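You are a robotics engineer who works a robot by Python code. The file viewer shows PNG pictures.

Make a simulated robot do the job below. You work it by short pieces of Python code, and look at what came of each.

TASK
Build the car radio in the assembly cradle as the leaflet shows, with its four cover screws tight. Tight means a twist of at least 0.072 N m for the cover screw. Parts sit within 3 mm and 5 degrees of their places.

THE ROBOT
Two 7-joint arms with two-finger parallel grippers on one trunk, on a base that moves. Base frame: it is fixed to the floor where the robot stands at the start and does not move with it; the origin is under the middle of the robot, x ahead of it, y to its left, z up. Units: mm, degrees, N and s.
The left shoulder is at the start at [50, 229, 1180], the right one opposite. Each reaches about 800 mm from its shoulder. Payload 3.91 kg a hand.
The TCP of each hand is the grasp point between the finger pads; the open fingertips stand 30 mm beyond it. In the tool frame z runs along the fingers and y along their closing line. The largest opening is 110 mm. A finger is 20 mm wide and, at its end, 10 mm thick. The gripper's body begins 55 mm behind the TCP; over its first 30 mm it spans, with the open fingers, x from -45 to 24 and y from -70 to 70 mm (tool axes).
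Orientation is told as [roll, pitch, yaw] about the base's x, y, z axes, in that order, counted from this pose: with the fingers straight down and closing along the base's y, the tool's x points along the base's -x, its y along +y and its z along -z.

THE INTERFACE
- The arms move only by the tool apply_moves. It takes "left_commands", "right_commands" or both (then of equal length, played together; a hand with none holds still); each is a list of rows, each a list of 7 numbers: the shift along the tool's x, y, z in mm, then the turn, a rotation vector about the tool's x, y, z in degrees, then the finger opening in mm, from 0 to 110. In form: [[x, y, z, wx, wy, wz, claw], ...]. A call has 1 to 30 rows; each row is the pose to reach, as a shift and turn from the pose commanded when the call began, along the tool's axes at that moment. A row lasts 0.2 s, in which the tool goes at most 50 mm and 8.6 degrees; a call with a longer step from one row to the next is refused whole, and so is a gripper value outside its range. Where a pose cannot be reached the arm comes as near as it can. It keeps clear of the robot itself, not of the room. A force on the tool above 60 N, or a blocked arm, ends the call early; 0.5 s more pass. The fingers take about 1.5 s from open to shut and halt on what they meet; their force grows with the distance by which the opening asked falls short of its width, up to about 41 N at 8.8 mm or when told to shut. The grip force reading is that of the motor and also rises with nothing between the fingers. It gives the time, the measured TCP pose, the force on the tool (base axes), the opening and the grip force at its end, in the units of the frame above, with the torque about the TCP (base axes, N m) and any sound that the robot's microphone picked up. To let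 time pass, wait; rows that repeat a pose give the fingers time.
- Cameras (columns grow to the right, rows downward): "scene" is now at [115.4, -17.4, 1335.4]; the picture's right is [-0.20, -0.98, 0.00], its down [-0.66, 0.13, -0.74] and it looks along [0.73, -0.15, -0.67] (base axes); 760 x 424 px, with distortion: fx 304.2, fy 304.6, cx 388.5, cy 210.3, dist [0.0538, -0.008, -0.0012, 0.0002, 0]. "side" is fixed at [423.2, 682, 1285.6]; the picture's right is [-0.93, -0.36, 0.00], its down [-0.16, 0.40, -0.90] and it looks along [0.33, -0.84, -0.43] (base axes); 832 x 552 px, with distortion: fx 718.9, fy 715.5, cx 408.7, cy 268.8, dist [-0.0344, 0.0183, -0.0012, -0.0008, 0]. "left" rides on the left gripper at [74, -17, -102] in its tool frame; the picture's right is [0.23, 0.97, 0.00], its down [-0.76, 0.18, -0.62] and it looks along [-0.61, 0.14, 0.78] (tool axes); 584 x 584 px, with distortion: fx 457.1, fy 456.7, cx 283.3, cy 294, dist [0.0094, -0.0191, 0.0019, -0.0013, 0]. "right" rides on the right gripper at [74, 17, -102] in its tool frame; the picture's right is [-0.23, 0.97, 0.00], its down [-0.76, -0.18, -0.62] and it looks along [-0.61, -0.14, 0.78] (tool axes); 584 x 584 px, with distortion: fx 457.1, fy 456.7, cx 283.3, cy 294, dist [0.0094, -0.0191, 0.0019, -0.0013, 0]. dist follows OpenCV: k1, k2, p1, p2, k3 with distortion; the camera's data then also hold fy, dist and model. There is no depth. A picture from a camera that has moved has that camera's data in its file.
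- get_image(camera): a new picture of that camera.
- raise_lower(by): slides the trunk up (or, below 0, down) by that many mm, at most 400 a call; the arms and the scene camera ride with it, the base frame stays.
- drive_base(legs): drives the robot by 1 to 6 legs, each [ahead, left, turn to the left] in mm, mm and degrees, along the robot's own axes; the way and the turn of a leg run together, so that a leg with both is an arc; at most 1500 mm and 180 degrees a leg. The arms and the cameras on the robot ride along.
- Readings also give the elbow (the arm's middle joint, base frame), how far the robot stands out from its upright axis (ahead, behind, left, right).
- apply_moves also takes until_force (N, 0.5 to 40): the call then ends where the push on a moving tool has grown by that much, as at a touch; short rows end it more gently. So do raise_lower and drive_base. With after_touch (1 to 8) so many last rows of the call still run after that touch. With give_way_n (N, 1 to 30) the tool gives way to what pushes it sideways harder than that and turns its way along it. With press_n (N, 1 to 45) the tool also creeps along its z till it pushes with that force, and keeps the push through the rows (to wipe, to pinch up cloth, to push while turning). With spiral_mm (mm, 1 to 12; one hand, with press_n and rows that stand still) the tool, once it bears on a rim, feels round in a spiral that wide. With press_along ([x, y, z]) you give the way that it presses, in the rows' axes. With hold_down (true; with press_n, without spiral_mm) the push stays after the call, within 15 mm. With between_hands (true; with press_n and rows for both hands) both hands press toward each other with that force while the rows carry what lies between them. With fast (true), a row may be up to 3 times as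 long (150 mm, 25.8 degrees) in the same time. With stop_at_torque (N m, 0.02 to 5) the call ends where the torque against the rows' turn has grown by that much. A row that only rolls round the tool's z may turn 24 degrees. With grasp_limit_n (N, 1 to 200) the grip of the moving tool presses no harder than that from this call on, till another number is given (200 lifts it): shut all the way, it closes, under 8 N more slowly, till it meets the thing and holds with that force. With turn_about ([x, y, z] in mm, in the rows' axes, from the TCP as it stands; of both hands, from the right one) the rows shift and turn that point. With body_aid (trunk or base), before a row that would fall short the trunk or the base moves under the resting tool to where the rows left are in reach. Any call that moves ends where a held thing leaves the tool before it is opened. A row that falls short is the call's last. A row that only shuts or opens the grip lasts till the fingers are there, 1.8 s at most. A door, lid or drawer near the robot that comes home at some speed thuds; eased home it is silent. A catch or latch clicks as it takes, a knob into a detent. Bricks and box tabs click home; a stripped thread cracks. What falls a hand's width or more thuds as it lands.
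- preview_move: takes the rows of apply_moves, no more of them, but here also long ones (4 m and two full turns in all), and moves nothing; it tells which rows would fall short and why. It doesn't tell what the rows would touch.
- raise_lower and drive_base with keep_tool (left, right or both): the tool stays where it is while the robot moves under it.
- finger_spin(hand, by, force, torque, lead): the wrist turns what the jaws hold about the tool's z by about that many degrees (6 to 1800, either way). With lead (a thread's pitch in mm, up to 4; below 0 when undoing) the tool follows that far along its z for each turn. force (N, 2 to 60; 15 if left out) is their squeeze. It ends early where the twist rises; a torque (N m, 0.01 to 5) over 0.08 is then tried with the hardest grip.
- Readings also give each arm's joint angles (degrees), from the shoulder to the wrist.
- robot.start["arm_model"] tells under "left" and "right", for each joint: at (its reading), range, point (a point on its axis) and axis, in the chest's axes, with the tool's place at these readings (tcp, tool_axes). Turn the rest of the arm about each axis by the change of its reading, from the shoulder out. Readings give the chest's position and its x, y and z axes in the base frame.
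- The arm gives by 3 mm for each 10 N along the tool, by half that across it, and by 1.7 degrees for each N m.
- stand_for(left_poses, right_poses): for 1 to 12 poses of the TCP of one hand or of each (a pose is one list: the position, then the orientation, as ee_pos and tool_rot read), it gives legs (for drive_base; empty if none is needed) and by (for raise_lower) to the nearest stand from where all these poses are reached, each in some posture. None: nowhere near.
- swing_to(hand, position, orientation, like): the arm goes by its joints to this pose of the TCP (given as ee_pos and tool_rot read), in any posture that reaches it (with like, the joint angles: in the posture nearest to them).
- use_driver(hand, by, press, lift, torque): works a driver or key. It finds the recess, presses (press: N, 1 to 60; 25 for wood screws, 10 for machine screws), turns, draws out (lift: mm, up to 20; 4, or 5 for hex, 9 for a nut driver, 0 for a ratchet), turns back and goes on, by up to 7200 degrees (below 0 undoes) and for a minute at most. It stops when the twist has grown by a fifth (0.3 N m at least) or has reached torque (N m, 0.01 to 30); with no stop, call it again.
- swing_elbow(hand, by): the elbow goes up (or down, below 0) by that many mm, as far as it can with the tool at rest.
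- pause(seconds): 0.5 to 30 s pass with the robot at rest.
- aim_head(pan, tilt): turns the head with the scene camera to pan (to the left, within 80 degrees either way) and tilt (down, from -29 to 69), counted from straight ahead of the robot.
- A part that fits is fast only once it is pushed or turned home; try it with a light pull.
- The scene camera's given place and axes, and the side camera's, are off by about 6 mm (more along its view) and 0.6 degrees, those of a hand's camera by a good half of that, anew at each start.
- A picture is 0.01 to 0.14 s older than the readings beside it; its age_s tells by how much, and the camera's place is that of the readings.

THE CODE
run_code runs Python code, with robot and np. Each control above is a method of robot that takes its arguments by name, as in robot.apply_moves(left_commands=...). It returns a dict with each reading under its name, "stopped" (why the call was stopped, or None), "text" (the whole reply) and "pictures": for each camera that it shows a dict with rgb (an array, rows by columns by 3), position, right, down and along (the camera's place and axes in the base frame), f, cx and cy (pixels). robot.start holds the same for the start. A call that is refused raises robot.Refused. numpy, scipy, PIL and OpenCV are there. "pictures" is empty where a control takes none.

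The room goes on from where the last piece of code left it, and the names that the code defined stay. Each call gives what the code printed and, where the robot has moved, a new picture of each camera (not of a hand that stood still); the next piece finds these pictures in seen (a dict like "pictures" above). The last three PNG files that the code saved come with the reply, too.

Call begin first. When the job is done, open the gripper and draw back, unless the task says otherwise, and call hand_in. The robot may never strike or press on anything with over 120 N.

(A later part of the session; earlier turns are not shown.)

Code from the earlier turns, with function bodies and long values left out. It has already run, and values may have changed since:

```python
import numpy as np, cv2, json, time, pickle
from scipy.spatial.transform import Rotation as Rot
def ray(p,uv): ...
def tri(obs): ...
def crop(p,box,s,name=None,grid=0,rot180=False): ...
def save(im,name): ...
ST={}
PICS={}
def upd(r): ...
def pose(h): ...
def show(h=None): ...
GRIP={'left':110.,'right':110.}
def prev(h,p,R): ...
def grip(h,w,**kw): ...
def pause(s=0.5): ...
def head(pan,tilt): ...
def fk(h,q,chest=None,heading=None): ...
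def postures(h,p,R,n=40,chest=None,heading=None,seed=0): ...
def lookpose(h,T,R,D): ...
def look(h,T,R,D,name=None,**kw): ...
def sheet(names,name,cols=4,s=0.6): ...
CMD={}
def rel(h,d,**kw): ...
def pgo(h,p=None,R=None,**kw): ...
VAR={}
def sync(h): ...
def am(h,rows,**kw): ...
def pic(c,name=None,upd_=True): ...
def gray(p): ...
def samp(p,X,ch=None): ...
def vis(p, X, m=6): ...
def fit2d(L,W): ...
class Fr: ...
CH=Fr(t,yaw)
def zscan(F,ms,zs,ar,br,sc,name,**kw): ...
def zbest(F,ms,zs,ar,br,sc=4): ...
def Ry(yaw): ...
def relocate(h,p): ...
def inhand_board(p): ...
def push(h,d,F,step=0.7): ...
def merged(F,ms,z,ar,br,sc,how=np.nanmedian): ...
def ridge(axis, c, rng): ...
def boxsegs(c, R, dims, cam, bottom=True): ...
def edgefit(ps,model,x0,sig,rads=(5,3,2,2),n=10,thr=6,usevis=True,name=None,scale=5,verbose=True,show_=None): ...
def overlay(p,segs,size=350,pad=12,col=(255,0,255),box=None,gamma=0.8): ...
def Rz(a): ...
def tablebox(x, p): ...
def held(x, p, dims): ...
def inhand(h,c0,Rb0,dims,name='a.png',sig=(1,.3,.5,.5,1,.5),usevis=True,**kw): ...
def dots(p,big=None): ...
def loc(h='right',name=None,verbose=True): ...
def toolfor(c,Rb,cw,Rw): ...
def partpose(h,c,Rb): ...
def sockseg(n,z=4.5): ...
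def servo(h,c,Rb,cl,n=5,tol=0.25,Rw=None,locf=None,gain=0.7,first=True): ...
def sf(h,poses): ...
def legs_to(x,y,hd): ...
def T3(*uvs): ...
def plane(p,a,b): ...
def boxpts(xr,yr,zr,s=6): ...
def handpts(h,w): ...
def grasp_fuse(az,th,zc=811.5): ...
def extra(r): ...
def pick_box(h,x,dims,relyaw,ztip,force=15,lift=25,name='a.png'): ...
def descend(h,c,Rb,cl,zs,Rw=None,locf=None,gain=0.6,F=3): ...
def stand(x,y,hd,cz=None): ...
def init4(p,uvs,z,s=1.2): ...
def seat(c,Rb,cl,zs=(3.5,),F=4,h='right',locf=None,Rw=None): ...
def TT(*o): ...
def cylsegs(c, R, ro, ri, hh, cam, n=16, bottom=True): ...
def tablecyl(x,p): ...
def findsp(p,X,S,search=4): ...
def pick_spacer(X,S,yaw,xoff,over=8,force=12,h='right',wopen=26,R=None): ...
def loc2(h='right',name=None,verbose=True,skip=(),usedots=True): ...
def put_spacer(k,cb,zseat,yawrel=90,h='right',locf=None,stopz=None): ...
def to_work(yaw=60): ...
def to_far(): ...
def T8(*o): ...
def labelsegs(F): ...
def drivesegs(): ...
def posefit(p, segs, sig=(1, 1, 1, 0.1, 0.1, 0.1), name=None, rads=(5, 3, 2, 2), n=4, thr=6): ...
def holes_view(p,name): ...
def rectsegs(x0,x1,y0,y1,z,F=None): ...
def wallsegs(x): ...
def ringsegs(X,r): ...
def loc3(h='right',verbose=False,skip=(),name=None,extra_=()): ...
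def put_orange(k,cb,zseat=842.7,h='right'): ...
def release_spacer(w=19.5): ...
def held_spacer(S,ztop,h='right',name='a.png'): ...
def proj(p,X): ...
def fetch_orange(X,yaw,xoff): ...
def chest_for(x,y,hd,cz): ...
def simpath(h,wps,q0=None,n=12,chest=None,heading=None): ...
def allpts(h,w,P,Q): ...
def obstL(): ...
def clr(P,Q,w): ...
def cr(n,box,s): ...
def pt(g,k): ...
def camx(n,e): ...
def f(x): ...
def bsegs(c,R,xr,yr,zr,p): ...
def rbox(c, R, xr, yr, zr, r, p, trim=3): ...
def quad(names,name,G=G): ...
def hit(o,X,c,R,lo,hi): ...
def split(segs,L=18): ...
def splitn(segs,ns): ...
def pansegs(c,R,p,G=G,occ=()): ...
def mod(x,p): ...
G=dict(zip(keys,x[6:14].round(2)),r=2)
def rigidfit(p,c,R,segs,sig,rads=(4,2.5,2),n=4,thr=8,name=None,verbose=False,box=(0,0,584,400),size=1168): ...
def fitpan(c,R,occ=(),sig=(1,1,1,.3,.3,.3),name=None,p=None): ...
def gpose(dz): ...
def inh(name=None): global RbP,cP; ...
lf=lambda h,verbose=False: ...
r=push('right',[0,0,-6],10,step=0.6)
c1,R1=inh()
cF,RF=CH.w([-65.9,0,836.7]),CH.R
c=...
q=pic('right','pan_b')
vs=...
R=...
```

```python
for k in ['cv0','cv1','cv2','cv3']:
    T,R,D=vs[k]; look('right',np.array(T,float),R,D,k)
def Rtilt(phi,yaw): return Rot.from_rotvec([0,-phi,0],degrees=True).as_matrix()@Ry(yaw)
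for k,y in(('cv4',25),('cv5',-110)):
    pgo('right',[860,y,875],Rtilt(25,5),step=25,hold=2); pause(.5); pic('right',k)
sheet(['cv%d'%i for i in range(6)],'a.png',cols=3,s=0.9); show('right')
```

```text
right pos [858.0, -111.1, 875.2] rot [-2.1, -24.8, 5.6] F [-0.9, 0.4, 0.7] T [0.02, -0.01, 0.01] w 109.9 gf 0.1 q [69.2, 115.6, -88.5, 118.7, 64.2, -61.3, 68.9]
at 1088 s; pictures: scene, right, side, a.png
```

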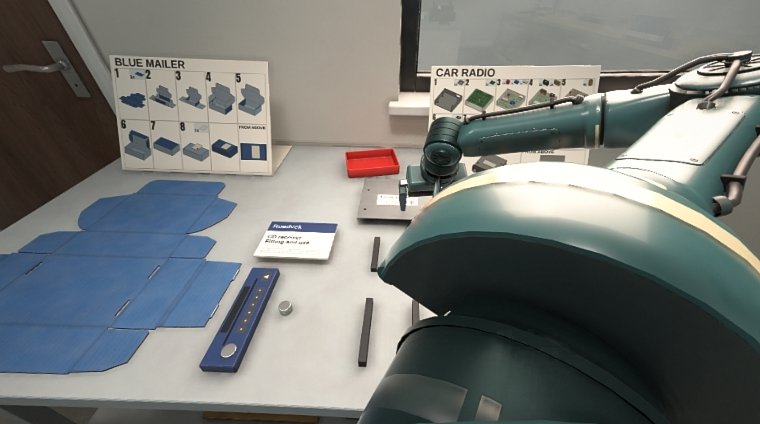

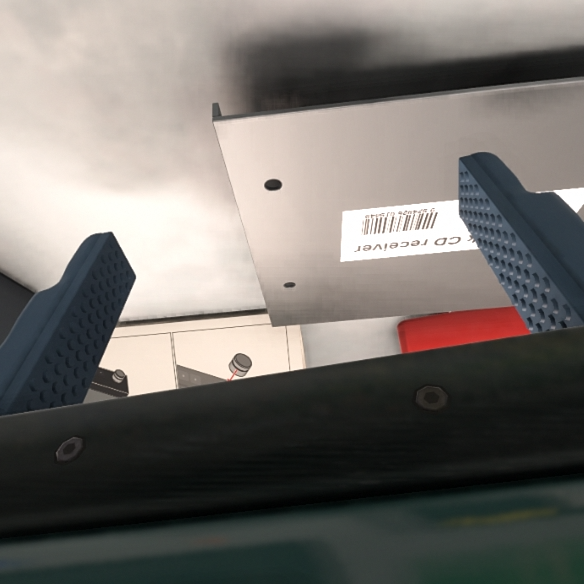

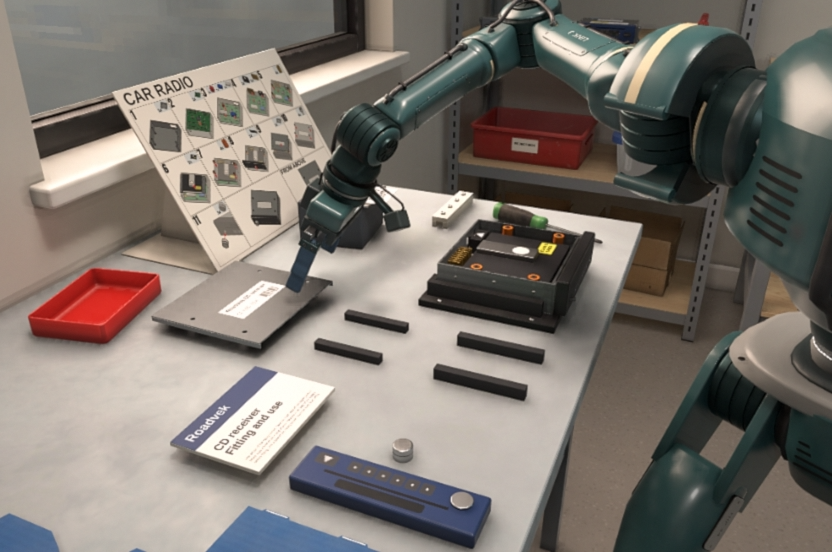

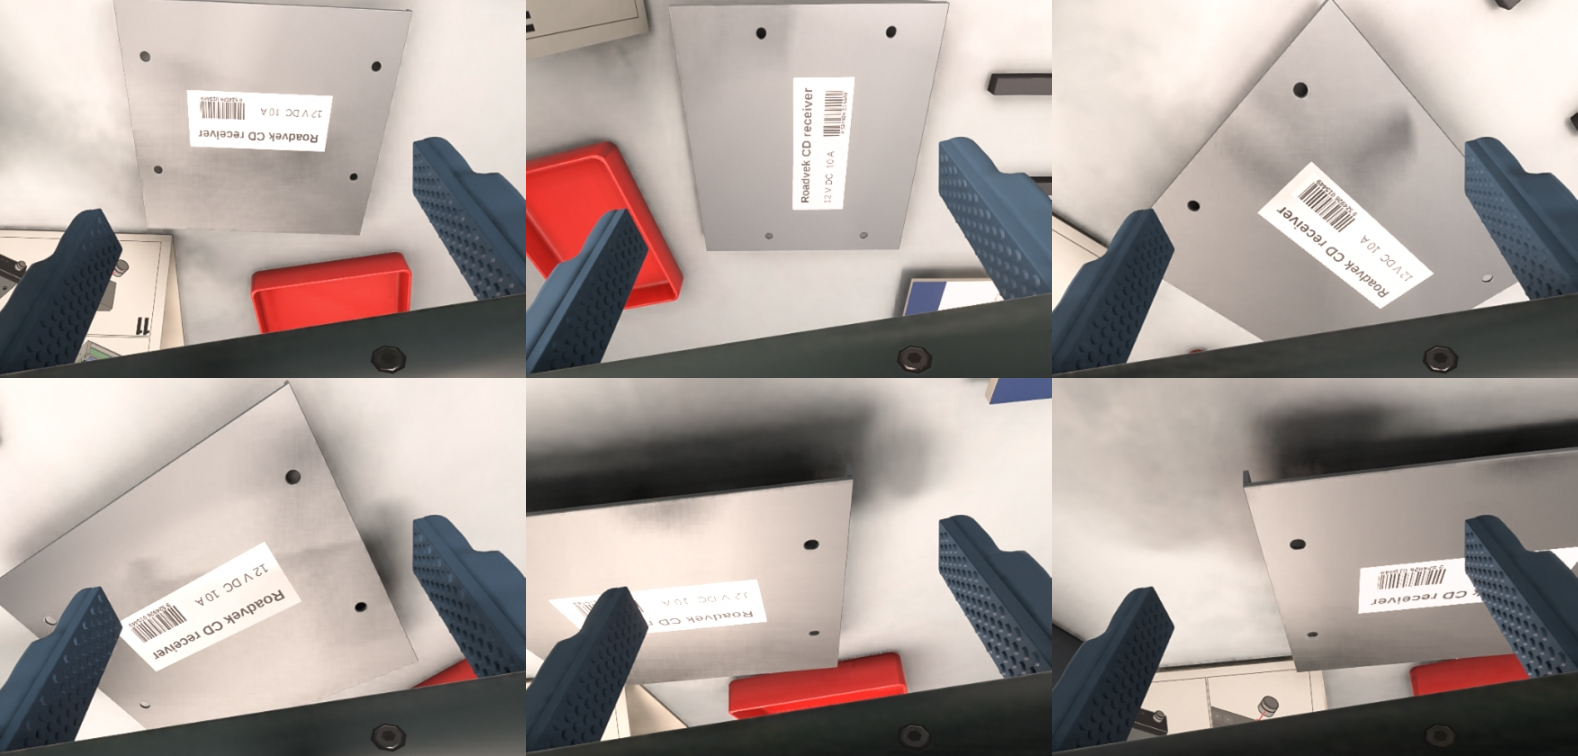

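```python
pgo('right',[800,-60,960],Ry(30))
s=0.9
def sh(i,u,v): return ('cv%d'%i,np.array([(u-526*(i%3))/s,(v-378*(i//3))/s]))
H={1:[sh(0,145,56),sh(1,891,32),sh(2,1300,90),sh(5,1297,544),sh(3,50,621)],0:[sh(0,376,66),sh(1,863,235),sh(2,1487,278),sh(3,293,477),sh(4,811,544)],
   3:[sh(0,158,170),sh(1,761,33),sh(2,1194,206),sh(5,1313,634),sh(3,145,705)],2:[sh(0,353,177),sh(1,769,236),sh(3,361,607),sh(4,814,633)]}
HW={}
for k in range(4):
    o=tri([(PICS[n],u) for n,u in H[k]]); HW[k]=o[0] if isinstance(o,tuple) else o; print(k,o)
HW=np.array([HW[k] for k in range(4)]); 
c=HW.mean(0); d=(HW[0]+HW[2]-HW[1]-HW[3]); yaw=np.degrees(np.arctan2(-d[0],d[1])); CV=Fr(c[:2],yaw); ZC=c[2]; print(c,yaw,[CV.l(h).round(1) for h in HW])
m=merged(CV,['cv0','cv1','cv2','cv3'],ZC,(-85,105),(-105,105),4)
save(np.array(CV.view(PICS['cv0'],ZC,(-85,105),(-105,105),5)),'a.png')
save(np.hstack([np.array(crop(PICS['cv5'],(195,90,255,140),10,grid=10)),np.array(crop(PICS['cv4'],(325,90,385,140),10,grid=10))]),'b.png')
```

```text
0 (array([886.85,  38.13, 824.17]), [0.3, 1.1, 0.7, 1.8, 0.6])
1 (array([ 880.67, -113.9 ,  824.03]), [1.0, 1.4, 0.6, 0.8, 1.3])
2 (array([966.67,  34.83, 824.74]), [0.9, 1.4, 1.4, 0.5])
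3 (array([ 960.88, -116.92,  824.06]), [1.2, 2.0, 1.0, 0.7, 1.0])
[923.77 -39.46 824.25] -2.256663195624046 [array([-39.9,  76.1, 824.2]), array([-40.1, -76.1, 824. ]), array([ 39.9,  75.9, 824.7]), array([ 40.1, -75.9, 824.1])]
code39:7: RuntimeWarning: All-NaN slice encountered
  return np.nan_to_num(how(np.array(V),axis=0))
at 1089 s; pictures: scene, right, side, a.png, b.png
```

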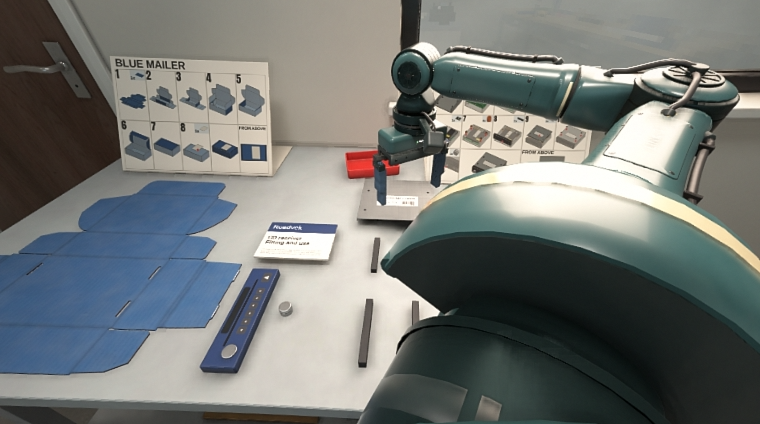

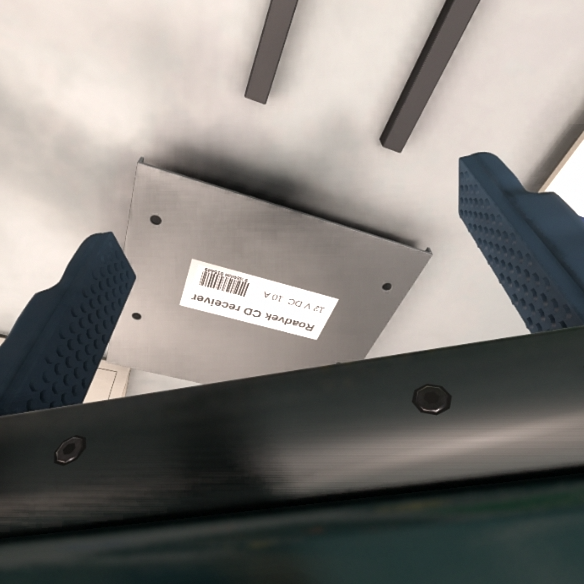

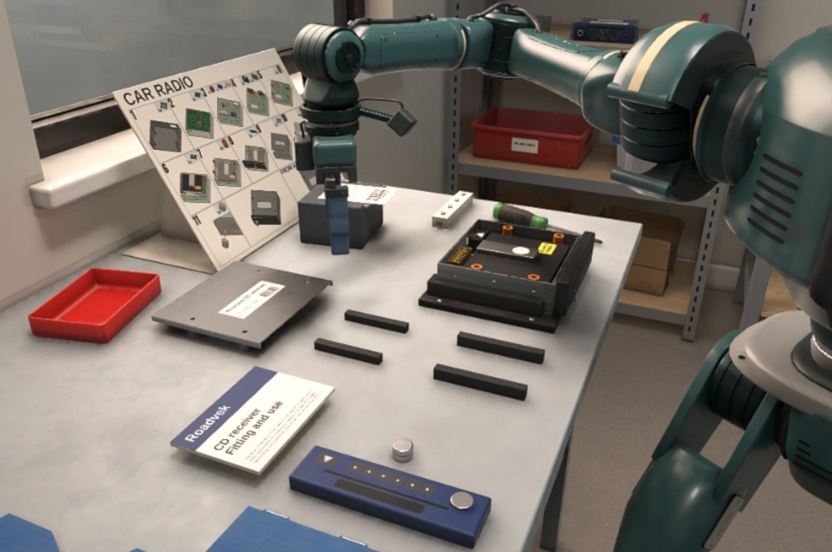

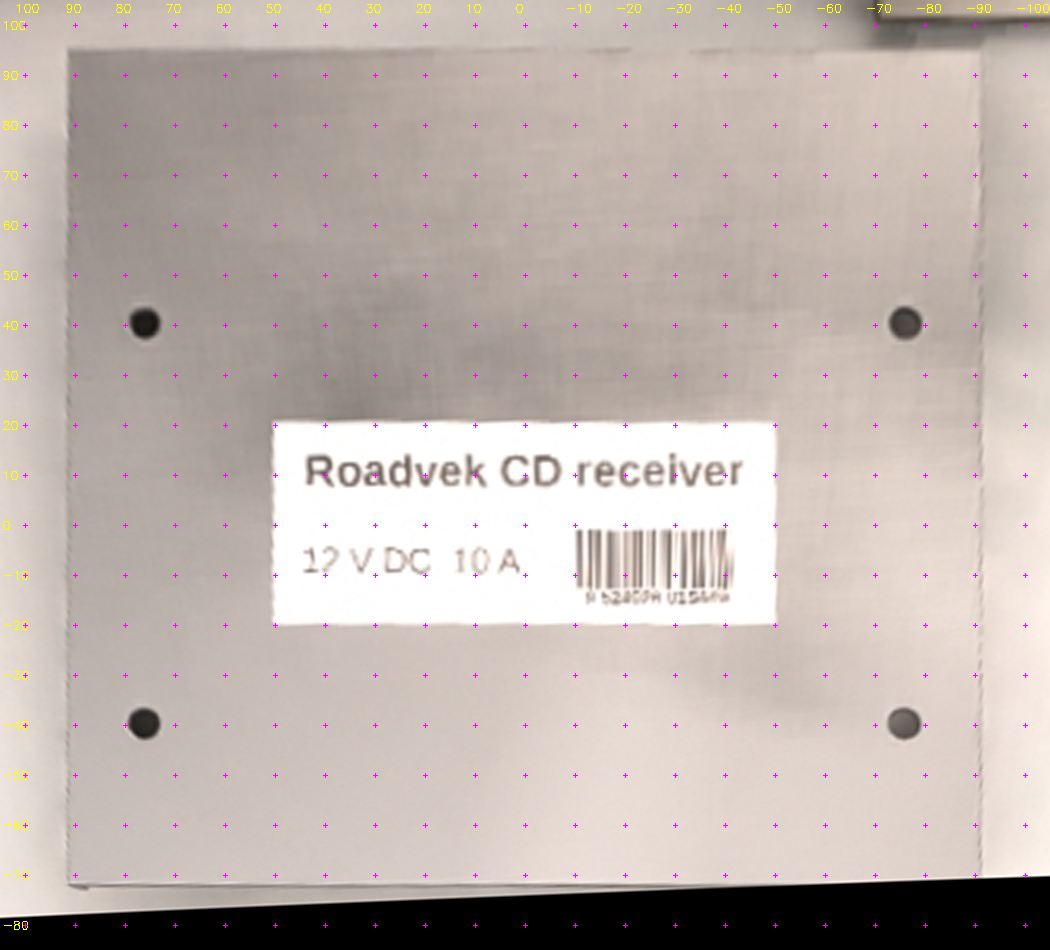

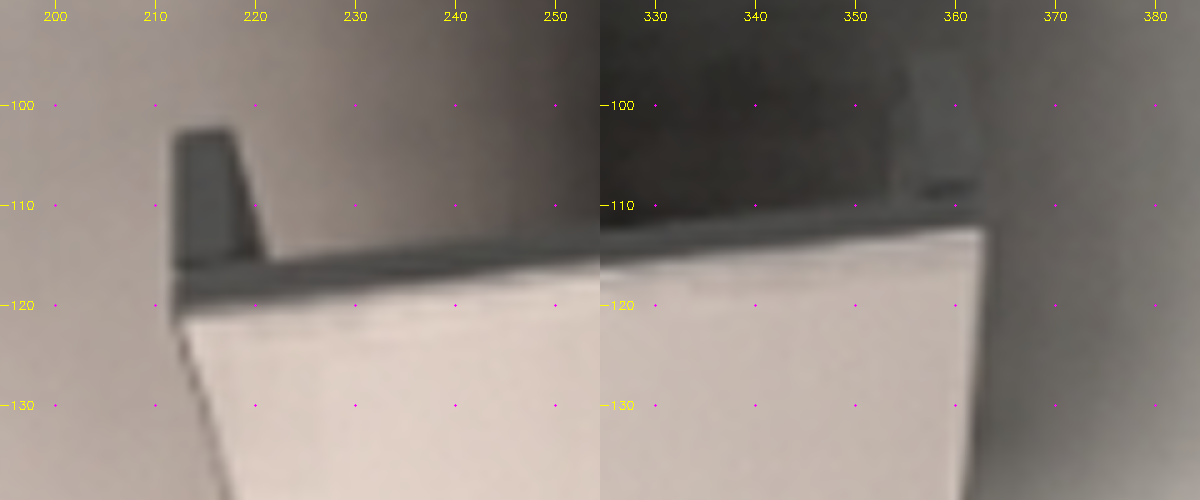

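```python
def onplane(p,uv,O,n):
    o,d=np.array(p['position']),None
    rr=ray(p,uv); d=rr[1] if isinstance(rr,tuple) else rr
    return o+d*((O-o)@n)/(d@n)
O=CV.w([-72,0,824]); n=CV.R[:,0]
for uv in[(211.7,121.8),(211.7,116.5),(211.7,102.5),(217.7,102.2)]: print(CV.l(onplane(PICS['cv5'],uv,O,n)).round(1))
J=fk('right',ST['right_joint angles'])[2]; print(np.round(J), np.linalg.norm(J[3]-J[1]),np.linalg.norm(J[5]-J[3]),np.linalg.norm(J[5]-np.array(ST['right_ee_pos'])),ST['chest position'])
def Rside(h,phi,F,flip=False):
    # closing line along the flange; camera outside (or, flipped, inside)
    yaw=90 if (h=='right')!=flip else -90
    return F.R@Rtilt(phi,yaw)
for cz in(1050,1100):
  for phi in(0,10,20,30):
    ch=chest_for(236,-12,-2.2,cz); out=[]
    for h,sg,fl in(('right',-1,False),('left',1,False),('left',1,True)):
        Q=Rside(h,phi,CV,fl); P=CV.w([13,sg*101.5,812])-Q[:,2]*30
        ps=postures(h,P,Q,n=8,chest=ch,heading=-2.2); out.append(ps[0][1].tolist() if ps else None)
    print(cz,phi,out)
```

```text
[-72.  -91.6 823.6]
[-72.  -91.6 821.3]
[-72.  -91.7 815.1]
[-72.  -89.7 815.3]
[[ 382.  -85. 1107.]
 [ 438. -117. 1107.]
 [ 502. -184. 1114.]
 [ 666. -327. 1133.]
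 [ 722. -247. 1140.]
 [ 802.  -59. 1151.]
 [ 802.  -59. 1096.]] 310.6174529842078 300.6699457638308 190.1190772419923 [214.7, -46.6, 1107.4]
1050 0 [None, None, None]
1050 10 [None, None, None]
1050 20 [[76.0, 2.0, -52.0, 37.0, -138.0, 81.0, 117.0], [77.0, 2.0, -56.0, 36.0, -135.0, 80.0, 118.0], [85.0, 5.0, -85.0, 36.0, -107.0, 72.0, -57.0]]
1050 30 [[69.0, 9.0, -53.0, 55.0, -144.0, 78.0, 125.0], [69.0, 9.0, -54.0, 55.0, -143.0, 77.0, 126.0], [87.0, 14.0, -94.0, 55.0, -111.0, 63.0, -42.0]]
1100 0 [None, None, None]
1100 10 [None, None, None]
1100 20 [[95.0, -3.0, -143.0, 33.0, -50.0, 51.0, 118.0], [69.0, -4.0, -33.0, 32.0, -158.0, 78.0, 111.0], [80.0, 3.0, -84.0, 32.0, -110.0, 67.0, -59.0]]
1100 30 [[101.0, 2.0, -143.0, 52.0, -70.0, 36.0, 139.0], [100.0, 2.0, -143.0, 52.0, -69.0, 37.0, 139.0], [81.0, 12.0, -93.0, 52.0, -116.0, 59.0, -42.0]]
at 1089 s; pictures: none, as the robot has not moved
```

```python
names=[n for n in PICS if n.endswith('b') and n[0] in 'chkd']+['pan_a','all_or']
good=[]
for n in names:
    p=PICS[n]; X=[CH.w([x,-100,825]) for x in(-50,0,50)]; u=proj(p,np.array(X)); ok=sum(bool(vis(p,x)) for x in X)
    if ok>=2: good.append(n); print(n,ok,CH.l(p['position']).round())
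sheet(good[:12],'a.png',cols=4,s=0.65)
```

```text
h0b 3 [ -72.   10. 1080.]
h1b 3 [  12.   15. 1109.]
h2b 2 [   1.   93. 1081.]
h5b 2 [  98.  -98. 1079.]
h6b 3 [ 142.  -29. 1081.]
h7b 2 [  70.  -28. 1066.]
k0b 3 [ -53.   21. 1106.]
k1b 2 [ -18.   22. 1056.]
k2b 3 [ -21.  107. 1082.]
k3b 2 [ -76.  -62. 1072.]
k5b 2 [  79.  -24. 1096.]
all_or 3 [-127.  -14. 1079.]
at 1089 s; pictures: a.png
```

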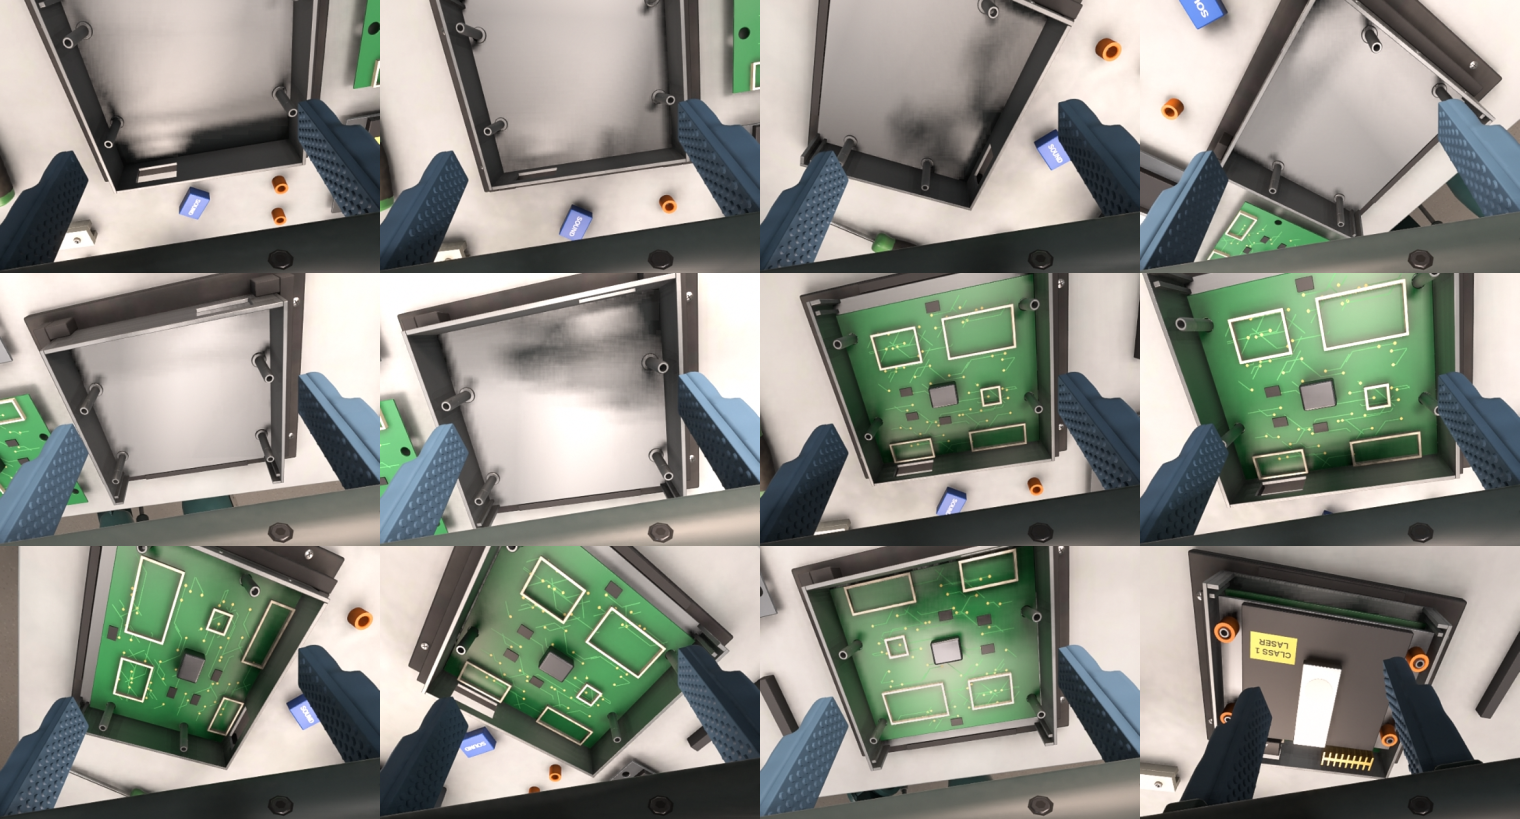

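```python
import dis,io
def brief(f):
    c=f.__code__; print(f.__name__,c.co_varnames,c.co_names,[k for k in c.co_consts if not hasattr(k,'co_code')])
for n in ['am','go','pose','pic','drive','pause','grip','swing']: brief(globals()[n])
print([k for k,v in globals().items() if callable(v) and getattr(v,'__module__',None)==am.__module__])
print(GRIP,VAR)
```

```text
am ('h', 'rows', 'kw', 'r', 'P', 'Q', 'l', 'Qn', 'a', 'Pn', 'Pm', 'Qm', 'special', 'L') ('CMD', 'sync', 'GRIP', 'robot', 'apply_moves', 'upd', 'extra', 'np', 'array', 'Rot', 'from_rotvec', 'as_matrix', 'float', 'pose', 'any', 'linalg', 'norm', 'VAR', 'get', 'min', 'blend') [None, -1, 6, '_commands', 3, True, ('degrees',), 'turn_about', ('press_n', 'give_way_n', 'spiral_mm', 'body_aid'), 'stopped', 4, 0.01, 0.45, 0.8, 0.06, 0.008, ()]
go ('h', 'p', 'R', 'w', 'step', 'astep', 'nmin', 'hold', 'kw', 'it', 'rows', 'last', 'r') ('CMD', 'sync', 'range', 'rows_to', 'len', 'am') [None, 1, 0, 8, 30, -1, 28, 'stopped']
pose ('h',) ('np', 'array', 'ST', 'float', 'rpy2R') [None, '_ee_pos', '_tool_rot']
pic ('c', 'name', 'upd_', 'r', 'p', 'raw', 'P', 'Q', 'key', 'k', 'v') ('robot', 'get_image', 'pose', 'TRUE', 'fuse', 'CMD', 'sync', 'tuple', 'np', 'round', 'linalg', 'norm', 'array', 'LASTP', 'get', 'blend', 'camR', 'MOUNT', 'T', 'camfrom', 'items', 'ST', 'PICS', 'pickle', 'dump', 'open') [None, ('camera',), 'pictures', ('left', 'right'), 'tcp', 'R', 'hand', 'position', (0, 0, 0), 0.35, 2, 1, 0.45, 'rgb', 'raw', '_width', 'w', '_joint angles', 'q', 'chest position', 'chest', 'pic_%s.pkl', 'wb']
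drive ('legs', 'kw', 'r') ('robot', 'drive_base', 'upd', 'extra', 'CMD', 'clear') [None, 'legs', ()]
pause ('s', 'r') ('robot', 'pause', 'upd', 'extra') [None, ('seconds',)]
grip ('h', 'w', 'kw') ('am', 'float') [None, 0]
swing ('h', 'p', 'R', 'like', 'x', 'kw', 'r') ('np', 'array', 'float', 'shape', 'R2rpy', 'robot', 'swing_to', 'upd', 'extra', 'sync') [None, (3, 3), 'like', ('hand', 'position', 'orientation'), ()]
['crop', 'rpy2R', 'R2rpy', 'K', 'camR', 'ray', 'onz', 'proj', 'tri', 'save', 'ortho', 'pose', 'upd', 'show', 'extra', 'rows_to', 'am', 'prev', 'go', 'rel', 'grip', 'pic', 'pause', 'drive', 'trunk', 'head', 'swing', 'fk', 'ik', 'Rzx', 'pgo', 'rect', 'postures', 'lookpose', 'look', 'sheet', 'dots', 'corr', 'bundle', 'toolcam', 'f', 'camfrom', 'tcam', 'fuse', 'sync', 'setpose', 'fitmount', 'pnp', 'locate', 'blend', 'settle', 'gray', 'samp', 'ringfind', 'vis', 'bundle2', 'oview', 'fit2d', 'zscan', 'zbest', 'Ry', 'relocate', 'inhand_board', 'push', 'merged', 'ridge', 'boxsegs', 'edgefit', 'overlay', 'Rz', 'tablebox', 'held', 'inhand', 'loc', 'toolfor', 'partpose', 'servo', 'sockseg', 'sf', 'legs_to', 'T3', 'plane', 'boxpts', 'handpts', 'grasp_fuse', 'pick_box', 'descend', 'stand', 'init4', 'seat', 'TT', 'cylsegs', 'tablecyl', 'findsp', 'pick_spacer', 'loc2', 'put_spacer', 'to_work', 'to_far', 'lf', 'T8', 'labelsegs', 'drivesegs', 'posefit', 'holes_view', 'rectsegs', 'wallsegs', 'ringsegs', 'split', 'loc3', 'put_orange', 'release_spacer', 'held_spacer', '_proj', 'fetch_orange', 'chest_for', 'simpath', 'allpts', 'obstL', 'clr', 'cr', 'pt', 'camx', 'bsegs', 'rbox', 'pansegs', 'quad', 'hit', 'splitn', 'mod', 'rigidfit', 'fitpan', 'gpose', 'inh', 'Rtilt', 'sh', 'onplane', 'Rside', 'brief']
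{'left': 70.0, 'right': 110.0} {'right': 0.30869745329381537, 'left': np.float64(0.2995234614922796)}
at 1089 s; pictures: none, as the robot has not moved
```

```python
HS=('right','left')
def go2(T,step=20,astep=5,hold=1,w=None,check=True,**kw):
    for h in HS:
        if h not in CMD: sync(h)
    D={}
    for h in HS:
        P,Q=CMD[h]; D[h]=(Q.T@(np.array(T[h][0],float)-P),Rot.from_matrix(Q.T@T[h][1]).as_rotvec(degrees=True))
    n=int(max(1,max(max(np.ceil(np.linalg.norm(d)/step),np.ceil(np.linalg.norm(a)/astep)) for d,a in D.values())))
    assert n+hold<=30,n
    if w is not None: GRIP.update({h:float(w) for h in HS})
    rows={h+'_commands':[[float(v) for v in np.r_[D[h][0]*t,D[h][1]*t,GRIP[h]]] for t in list(np.arange(1,n+1)/n)+[1.]*hold] for h in HS}
    if check:
        t=robot.preview_move(**rows)['text']
        if 'short' in t: print('PREVIEW',t); raise RuntimeError('preview')
    r=robot.apply_moves(**rows,**kw); upd(r); extra(r)
    for h in HS:
        P,Q=pose(h)
        if r['stopped'] or 'press_n' in kw or np.linalg.norm(P-T[h][0])>6: sync(h)
        else: CMD[h]=(0.6*np.array(T[h][0])+0.4*P,Rot.from_matrix([T[h][1],Q]).mean([.6,.4]).as_matrix()); VAR[h]=0.3
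    return r
PHI=22
def carry(c,R,gap=0,dz=0):
    Q=R@Rtilt(PHI,90)
    return {h:(np.array(c)+R@np.array([18.5,sg*(101.7+gap),-13.5+dz])-30*Q[:,2],Q) for h,sg in(('right',-1),('left',1))}
b=ST['robot x, y, heading']; pgo('right',np.r_[b[0],b[1],0]+Rz(b[2])@np.array([470,-230,1000.]),Ry(60+70),w=10)
pgo('left',np.r_[b[0],b[1],0]+Rz(b[2])@np.array([470,230,1000.]),Ry(60+80),w=10)
stand(90,-232,-2.2); head(0,42); show('right'); show('left')
for dz in(60,0):
    T=carry(CH.w([0,0,861.2+dz]),CH.R)
    for h in HS: print(dz,h,prev(h,*T[h]),simpath(h,[pose(h),T[h]]))
```

```text
base [88.3, -231.7, -1.6] chest [90.0, -232.9, 1109.3]
right pos [553.2, -474.3, 997.6] rot [0.3, 0.1, 68.2] F [0.5, -0.1, 0.5] T [-0.01, 0.01, -0.01] w 10.2 gf 0.1 q [90.4, 47.1, -76.3, 98.3, 92.4, -104.0, -18.4]
left pos [567.6, -18.4, 996.9] rot [0.2, 0.1, 78.2] F [-0.3, -0.6, 0.7] T [0.01, -0.01, 0.0] w 10.3 gf 0.0 q [87.8, 46.7, -72.7, 98.3, -89.1, 105.8, -48.6]
60 right every row is in reach (array([ 86.,  32., -84., 100.,  67., -86., -21.]), np.float64(0.0), 13, array([ 403., -617., 1091.]))
60 left every row is in reach (array([  82.,   30.,  -80.,   99., -116.,   89.,  -24.]), np.float64(0.0), 11, array([ 426.,  124., 1075.]))
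0 right every row is in reach (array([ 80.,  32., -87.,  99.,  60., -81., -20.]), np.float64(0.0), 13, array([ 400., -616., 1062.]))
0 left every row is in reach (array([  76.,   30.,  -82.,   98., -122.,   83.,  -23.]), np.float64(0.0), 12, array([ 421.,  124., 1045.]))
at 1101 s; pictures: scene, right, left, side
```

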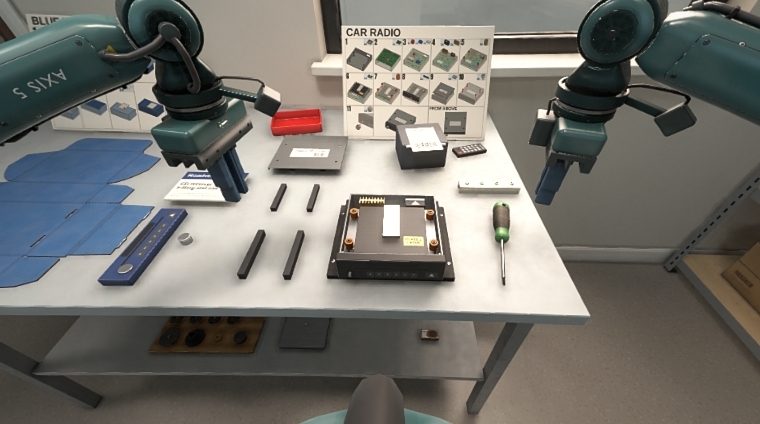

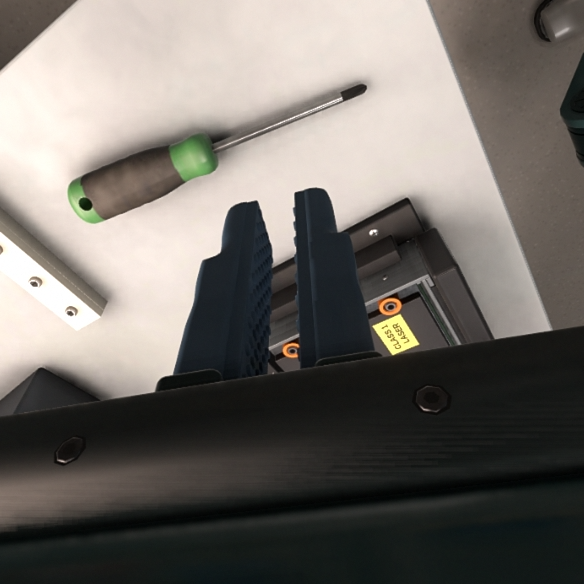

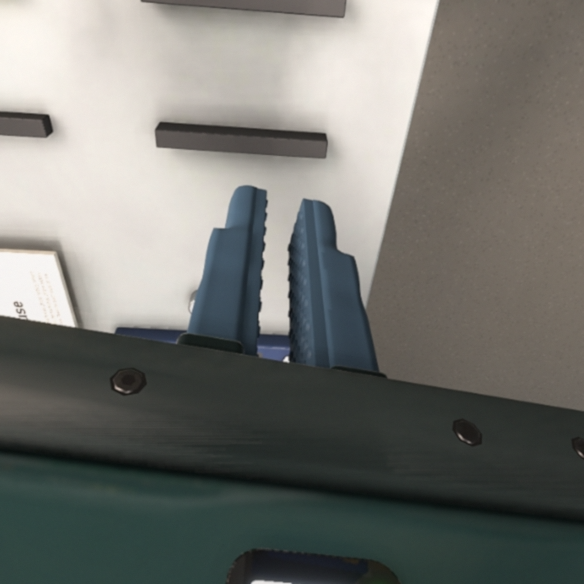

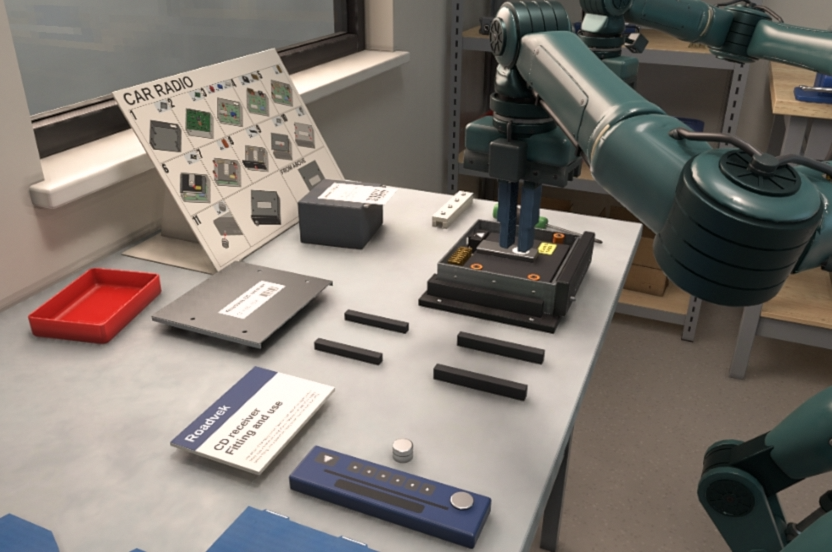

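```python
go2(carry(CH.w([0,0,861.2+70]),CH.R,gap=10),step=25,astep=5)
for k,dz,dx in(('ref0',50,0),('ref1',28,-10),('ref2',12,2)):
    r=go2(carry(CH.w([dx,0,861.2+dz]),CH.R,gap=2),step=8,hold=2,until_force=5); pause(.5)
    PICS[k]=loc3('right',verbose=True,name='a.png'); pic('left',k+'L'); print(CH.l(CMD['right'][0]),CH.l(ST['right_ee_pos']))
show('right'); show('left')
```

```text
fit [-0.73 -0.18 -0.49 -0.02  0.07 -0.12] n 89 med px 0.24
[   7.97 -103.64  926.54] [   8.16 -103.9   926.8 ]
fit [-0.01 -0.13 -0.47 -0.03 -0.03  0.05] n 55 med px 0.24
[  -2.87 -104.26  903.43] [  -2.45 -104.01  904.2 ]
fit [ 0.34 -0.04  0.19  0.02  0.04 -0.04] n 72 med px 0.29
[   8.45 -103.83  886.39] [   8.46 -103.99  886.8 ]
right pos [613.6, -355.9, 886.8] rot [-21.7, 0.5, 87.8] F [0.1, 0.6, -0.1] T [0.02, 0.01, -0.05] w 10.2 gf 0.0 q [80.3, 31.5, -86.2, 98.6, 61.2, -82.0, -21.4]
left pos [622.1, -149.8, 887.5] rot [-22.0, 0.1, 87.7] F [-0.5, -0.1, -0.5] T [0.02, 0.01, 0.02] w 10.3 gf 0.1 q [77.3, 30.2, -82.3, 97.7, -120.8, 83.5, -23.4]
at 1109 s; pictures: scene, right, left, side, a.png
```

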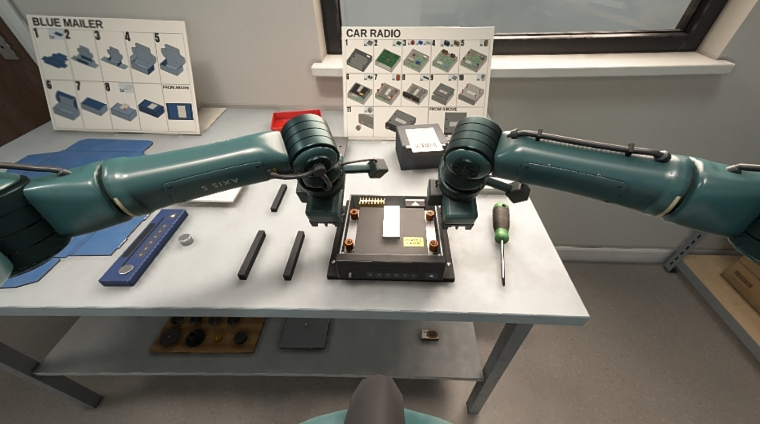

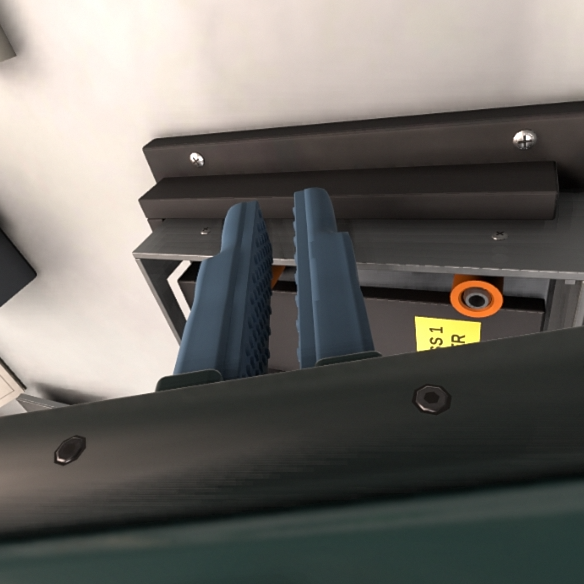

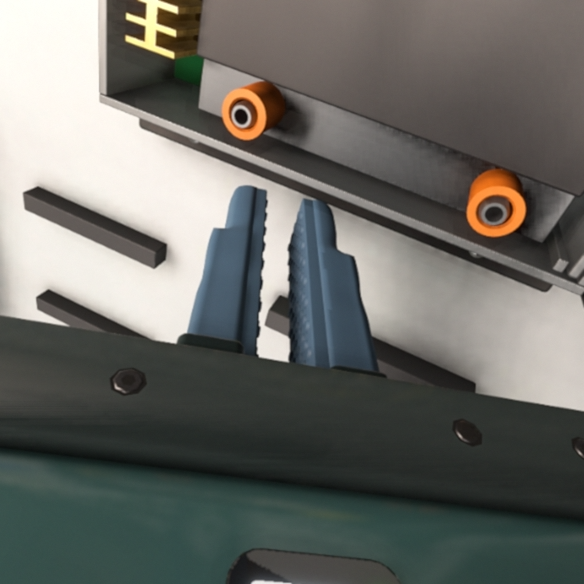

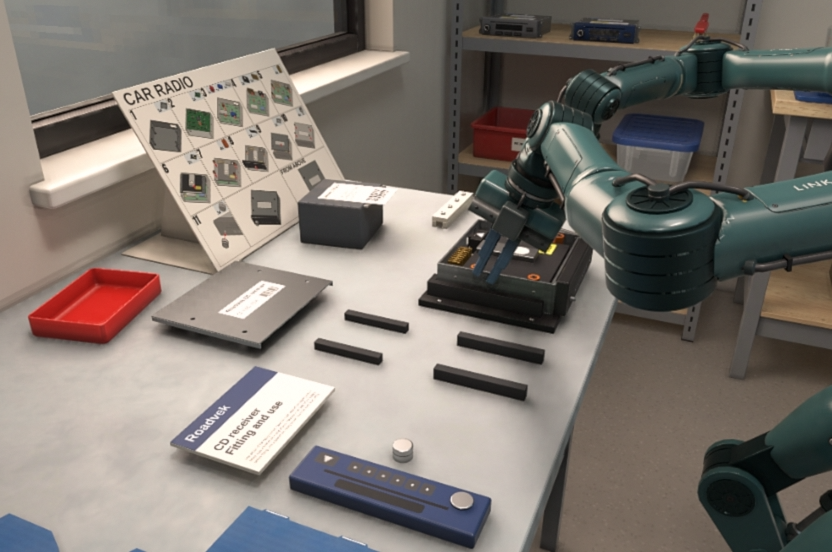

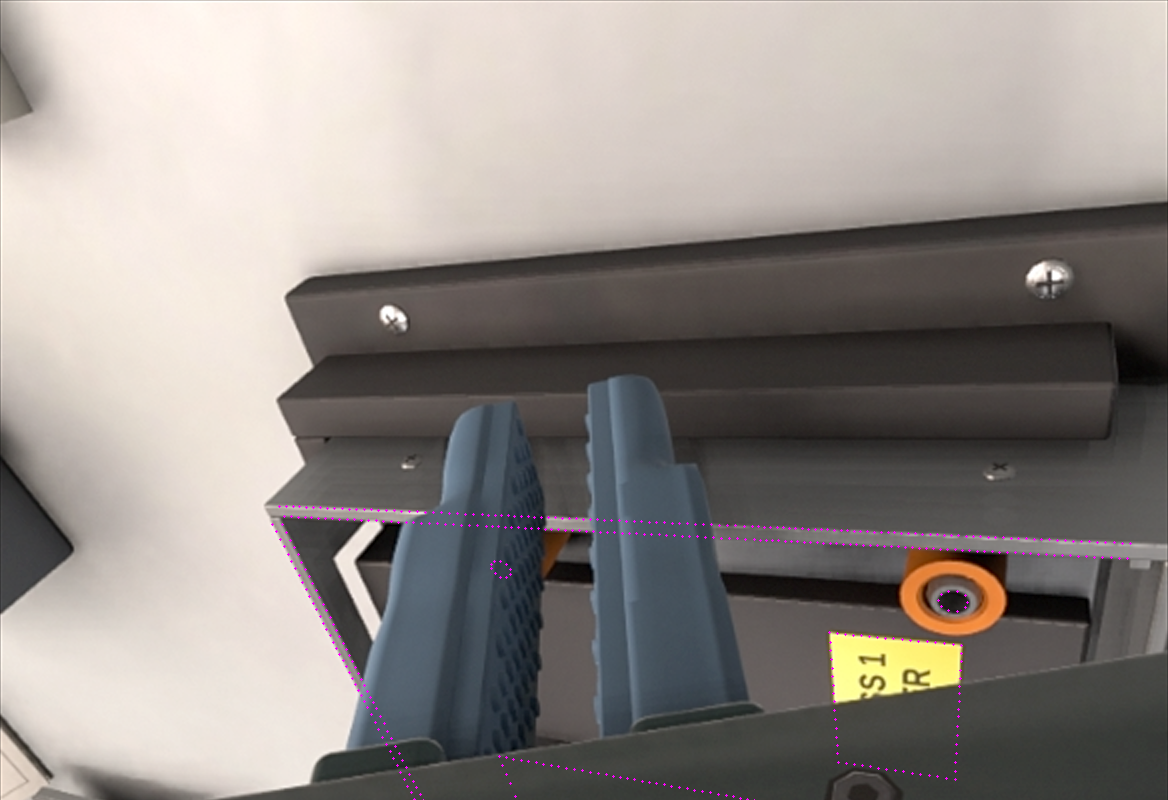

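```python
go2(carry(CH.w([0,0,861.2+70]),CH.R,gap=10),step=25)
pgo('left',CH.w([0,230,960]),Ry(88))
for k,P,R in(('ref3',[20,-85,935],Ry(88)),('ref4',[-25,-110,950],Ry(40)),('ref5',[40,-110,950],Ry(135))):
    pgo('right',CH.w(P),R,w=90,hold=2); pause(.5); PICS[k]=loc3('right',verbose=True)
sheet(['ref%d'%i for i in range(6)],'a.png',cols=3,s=0.9)
```

```text
fit [ 0.43 -0.54 -0.73  0.09  0.03  0.03] n 133 med px 0.23
fit [ 0.08 -0.43 -0.06  0.01 -0.02  0.  ] n 92 med px 0.02
fit [ 0.39 -0.6  -0.28  0.05 -0.05  0.08] n 123 med px 0.22
at 1119 s; pictures: scene, right, left, side, a.png
```

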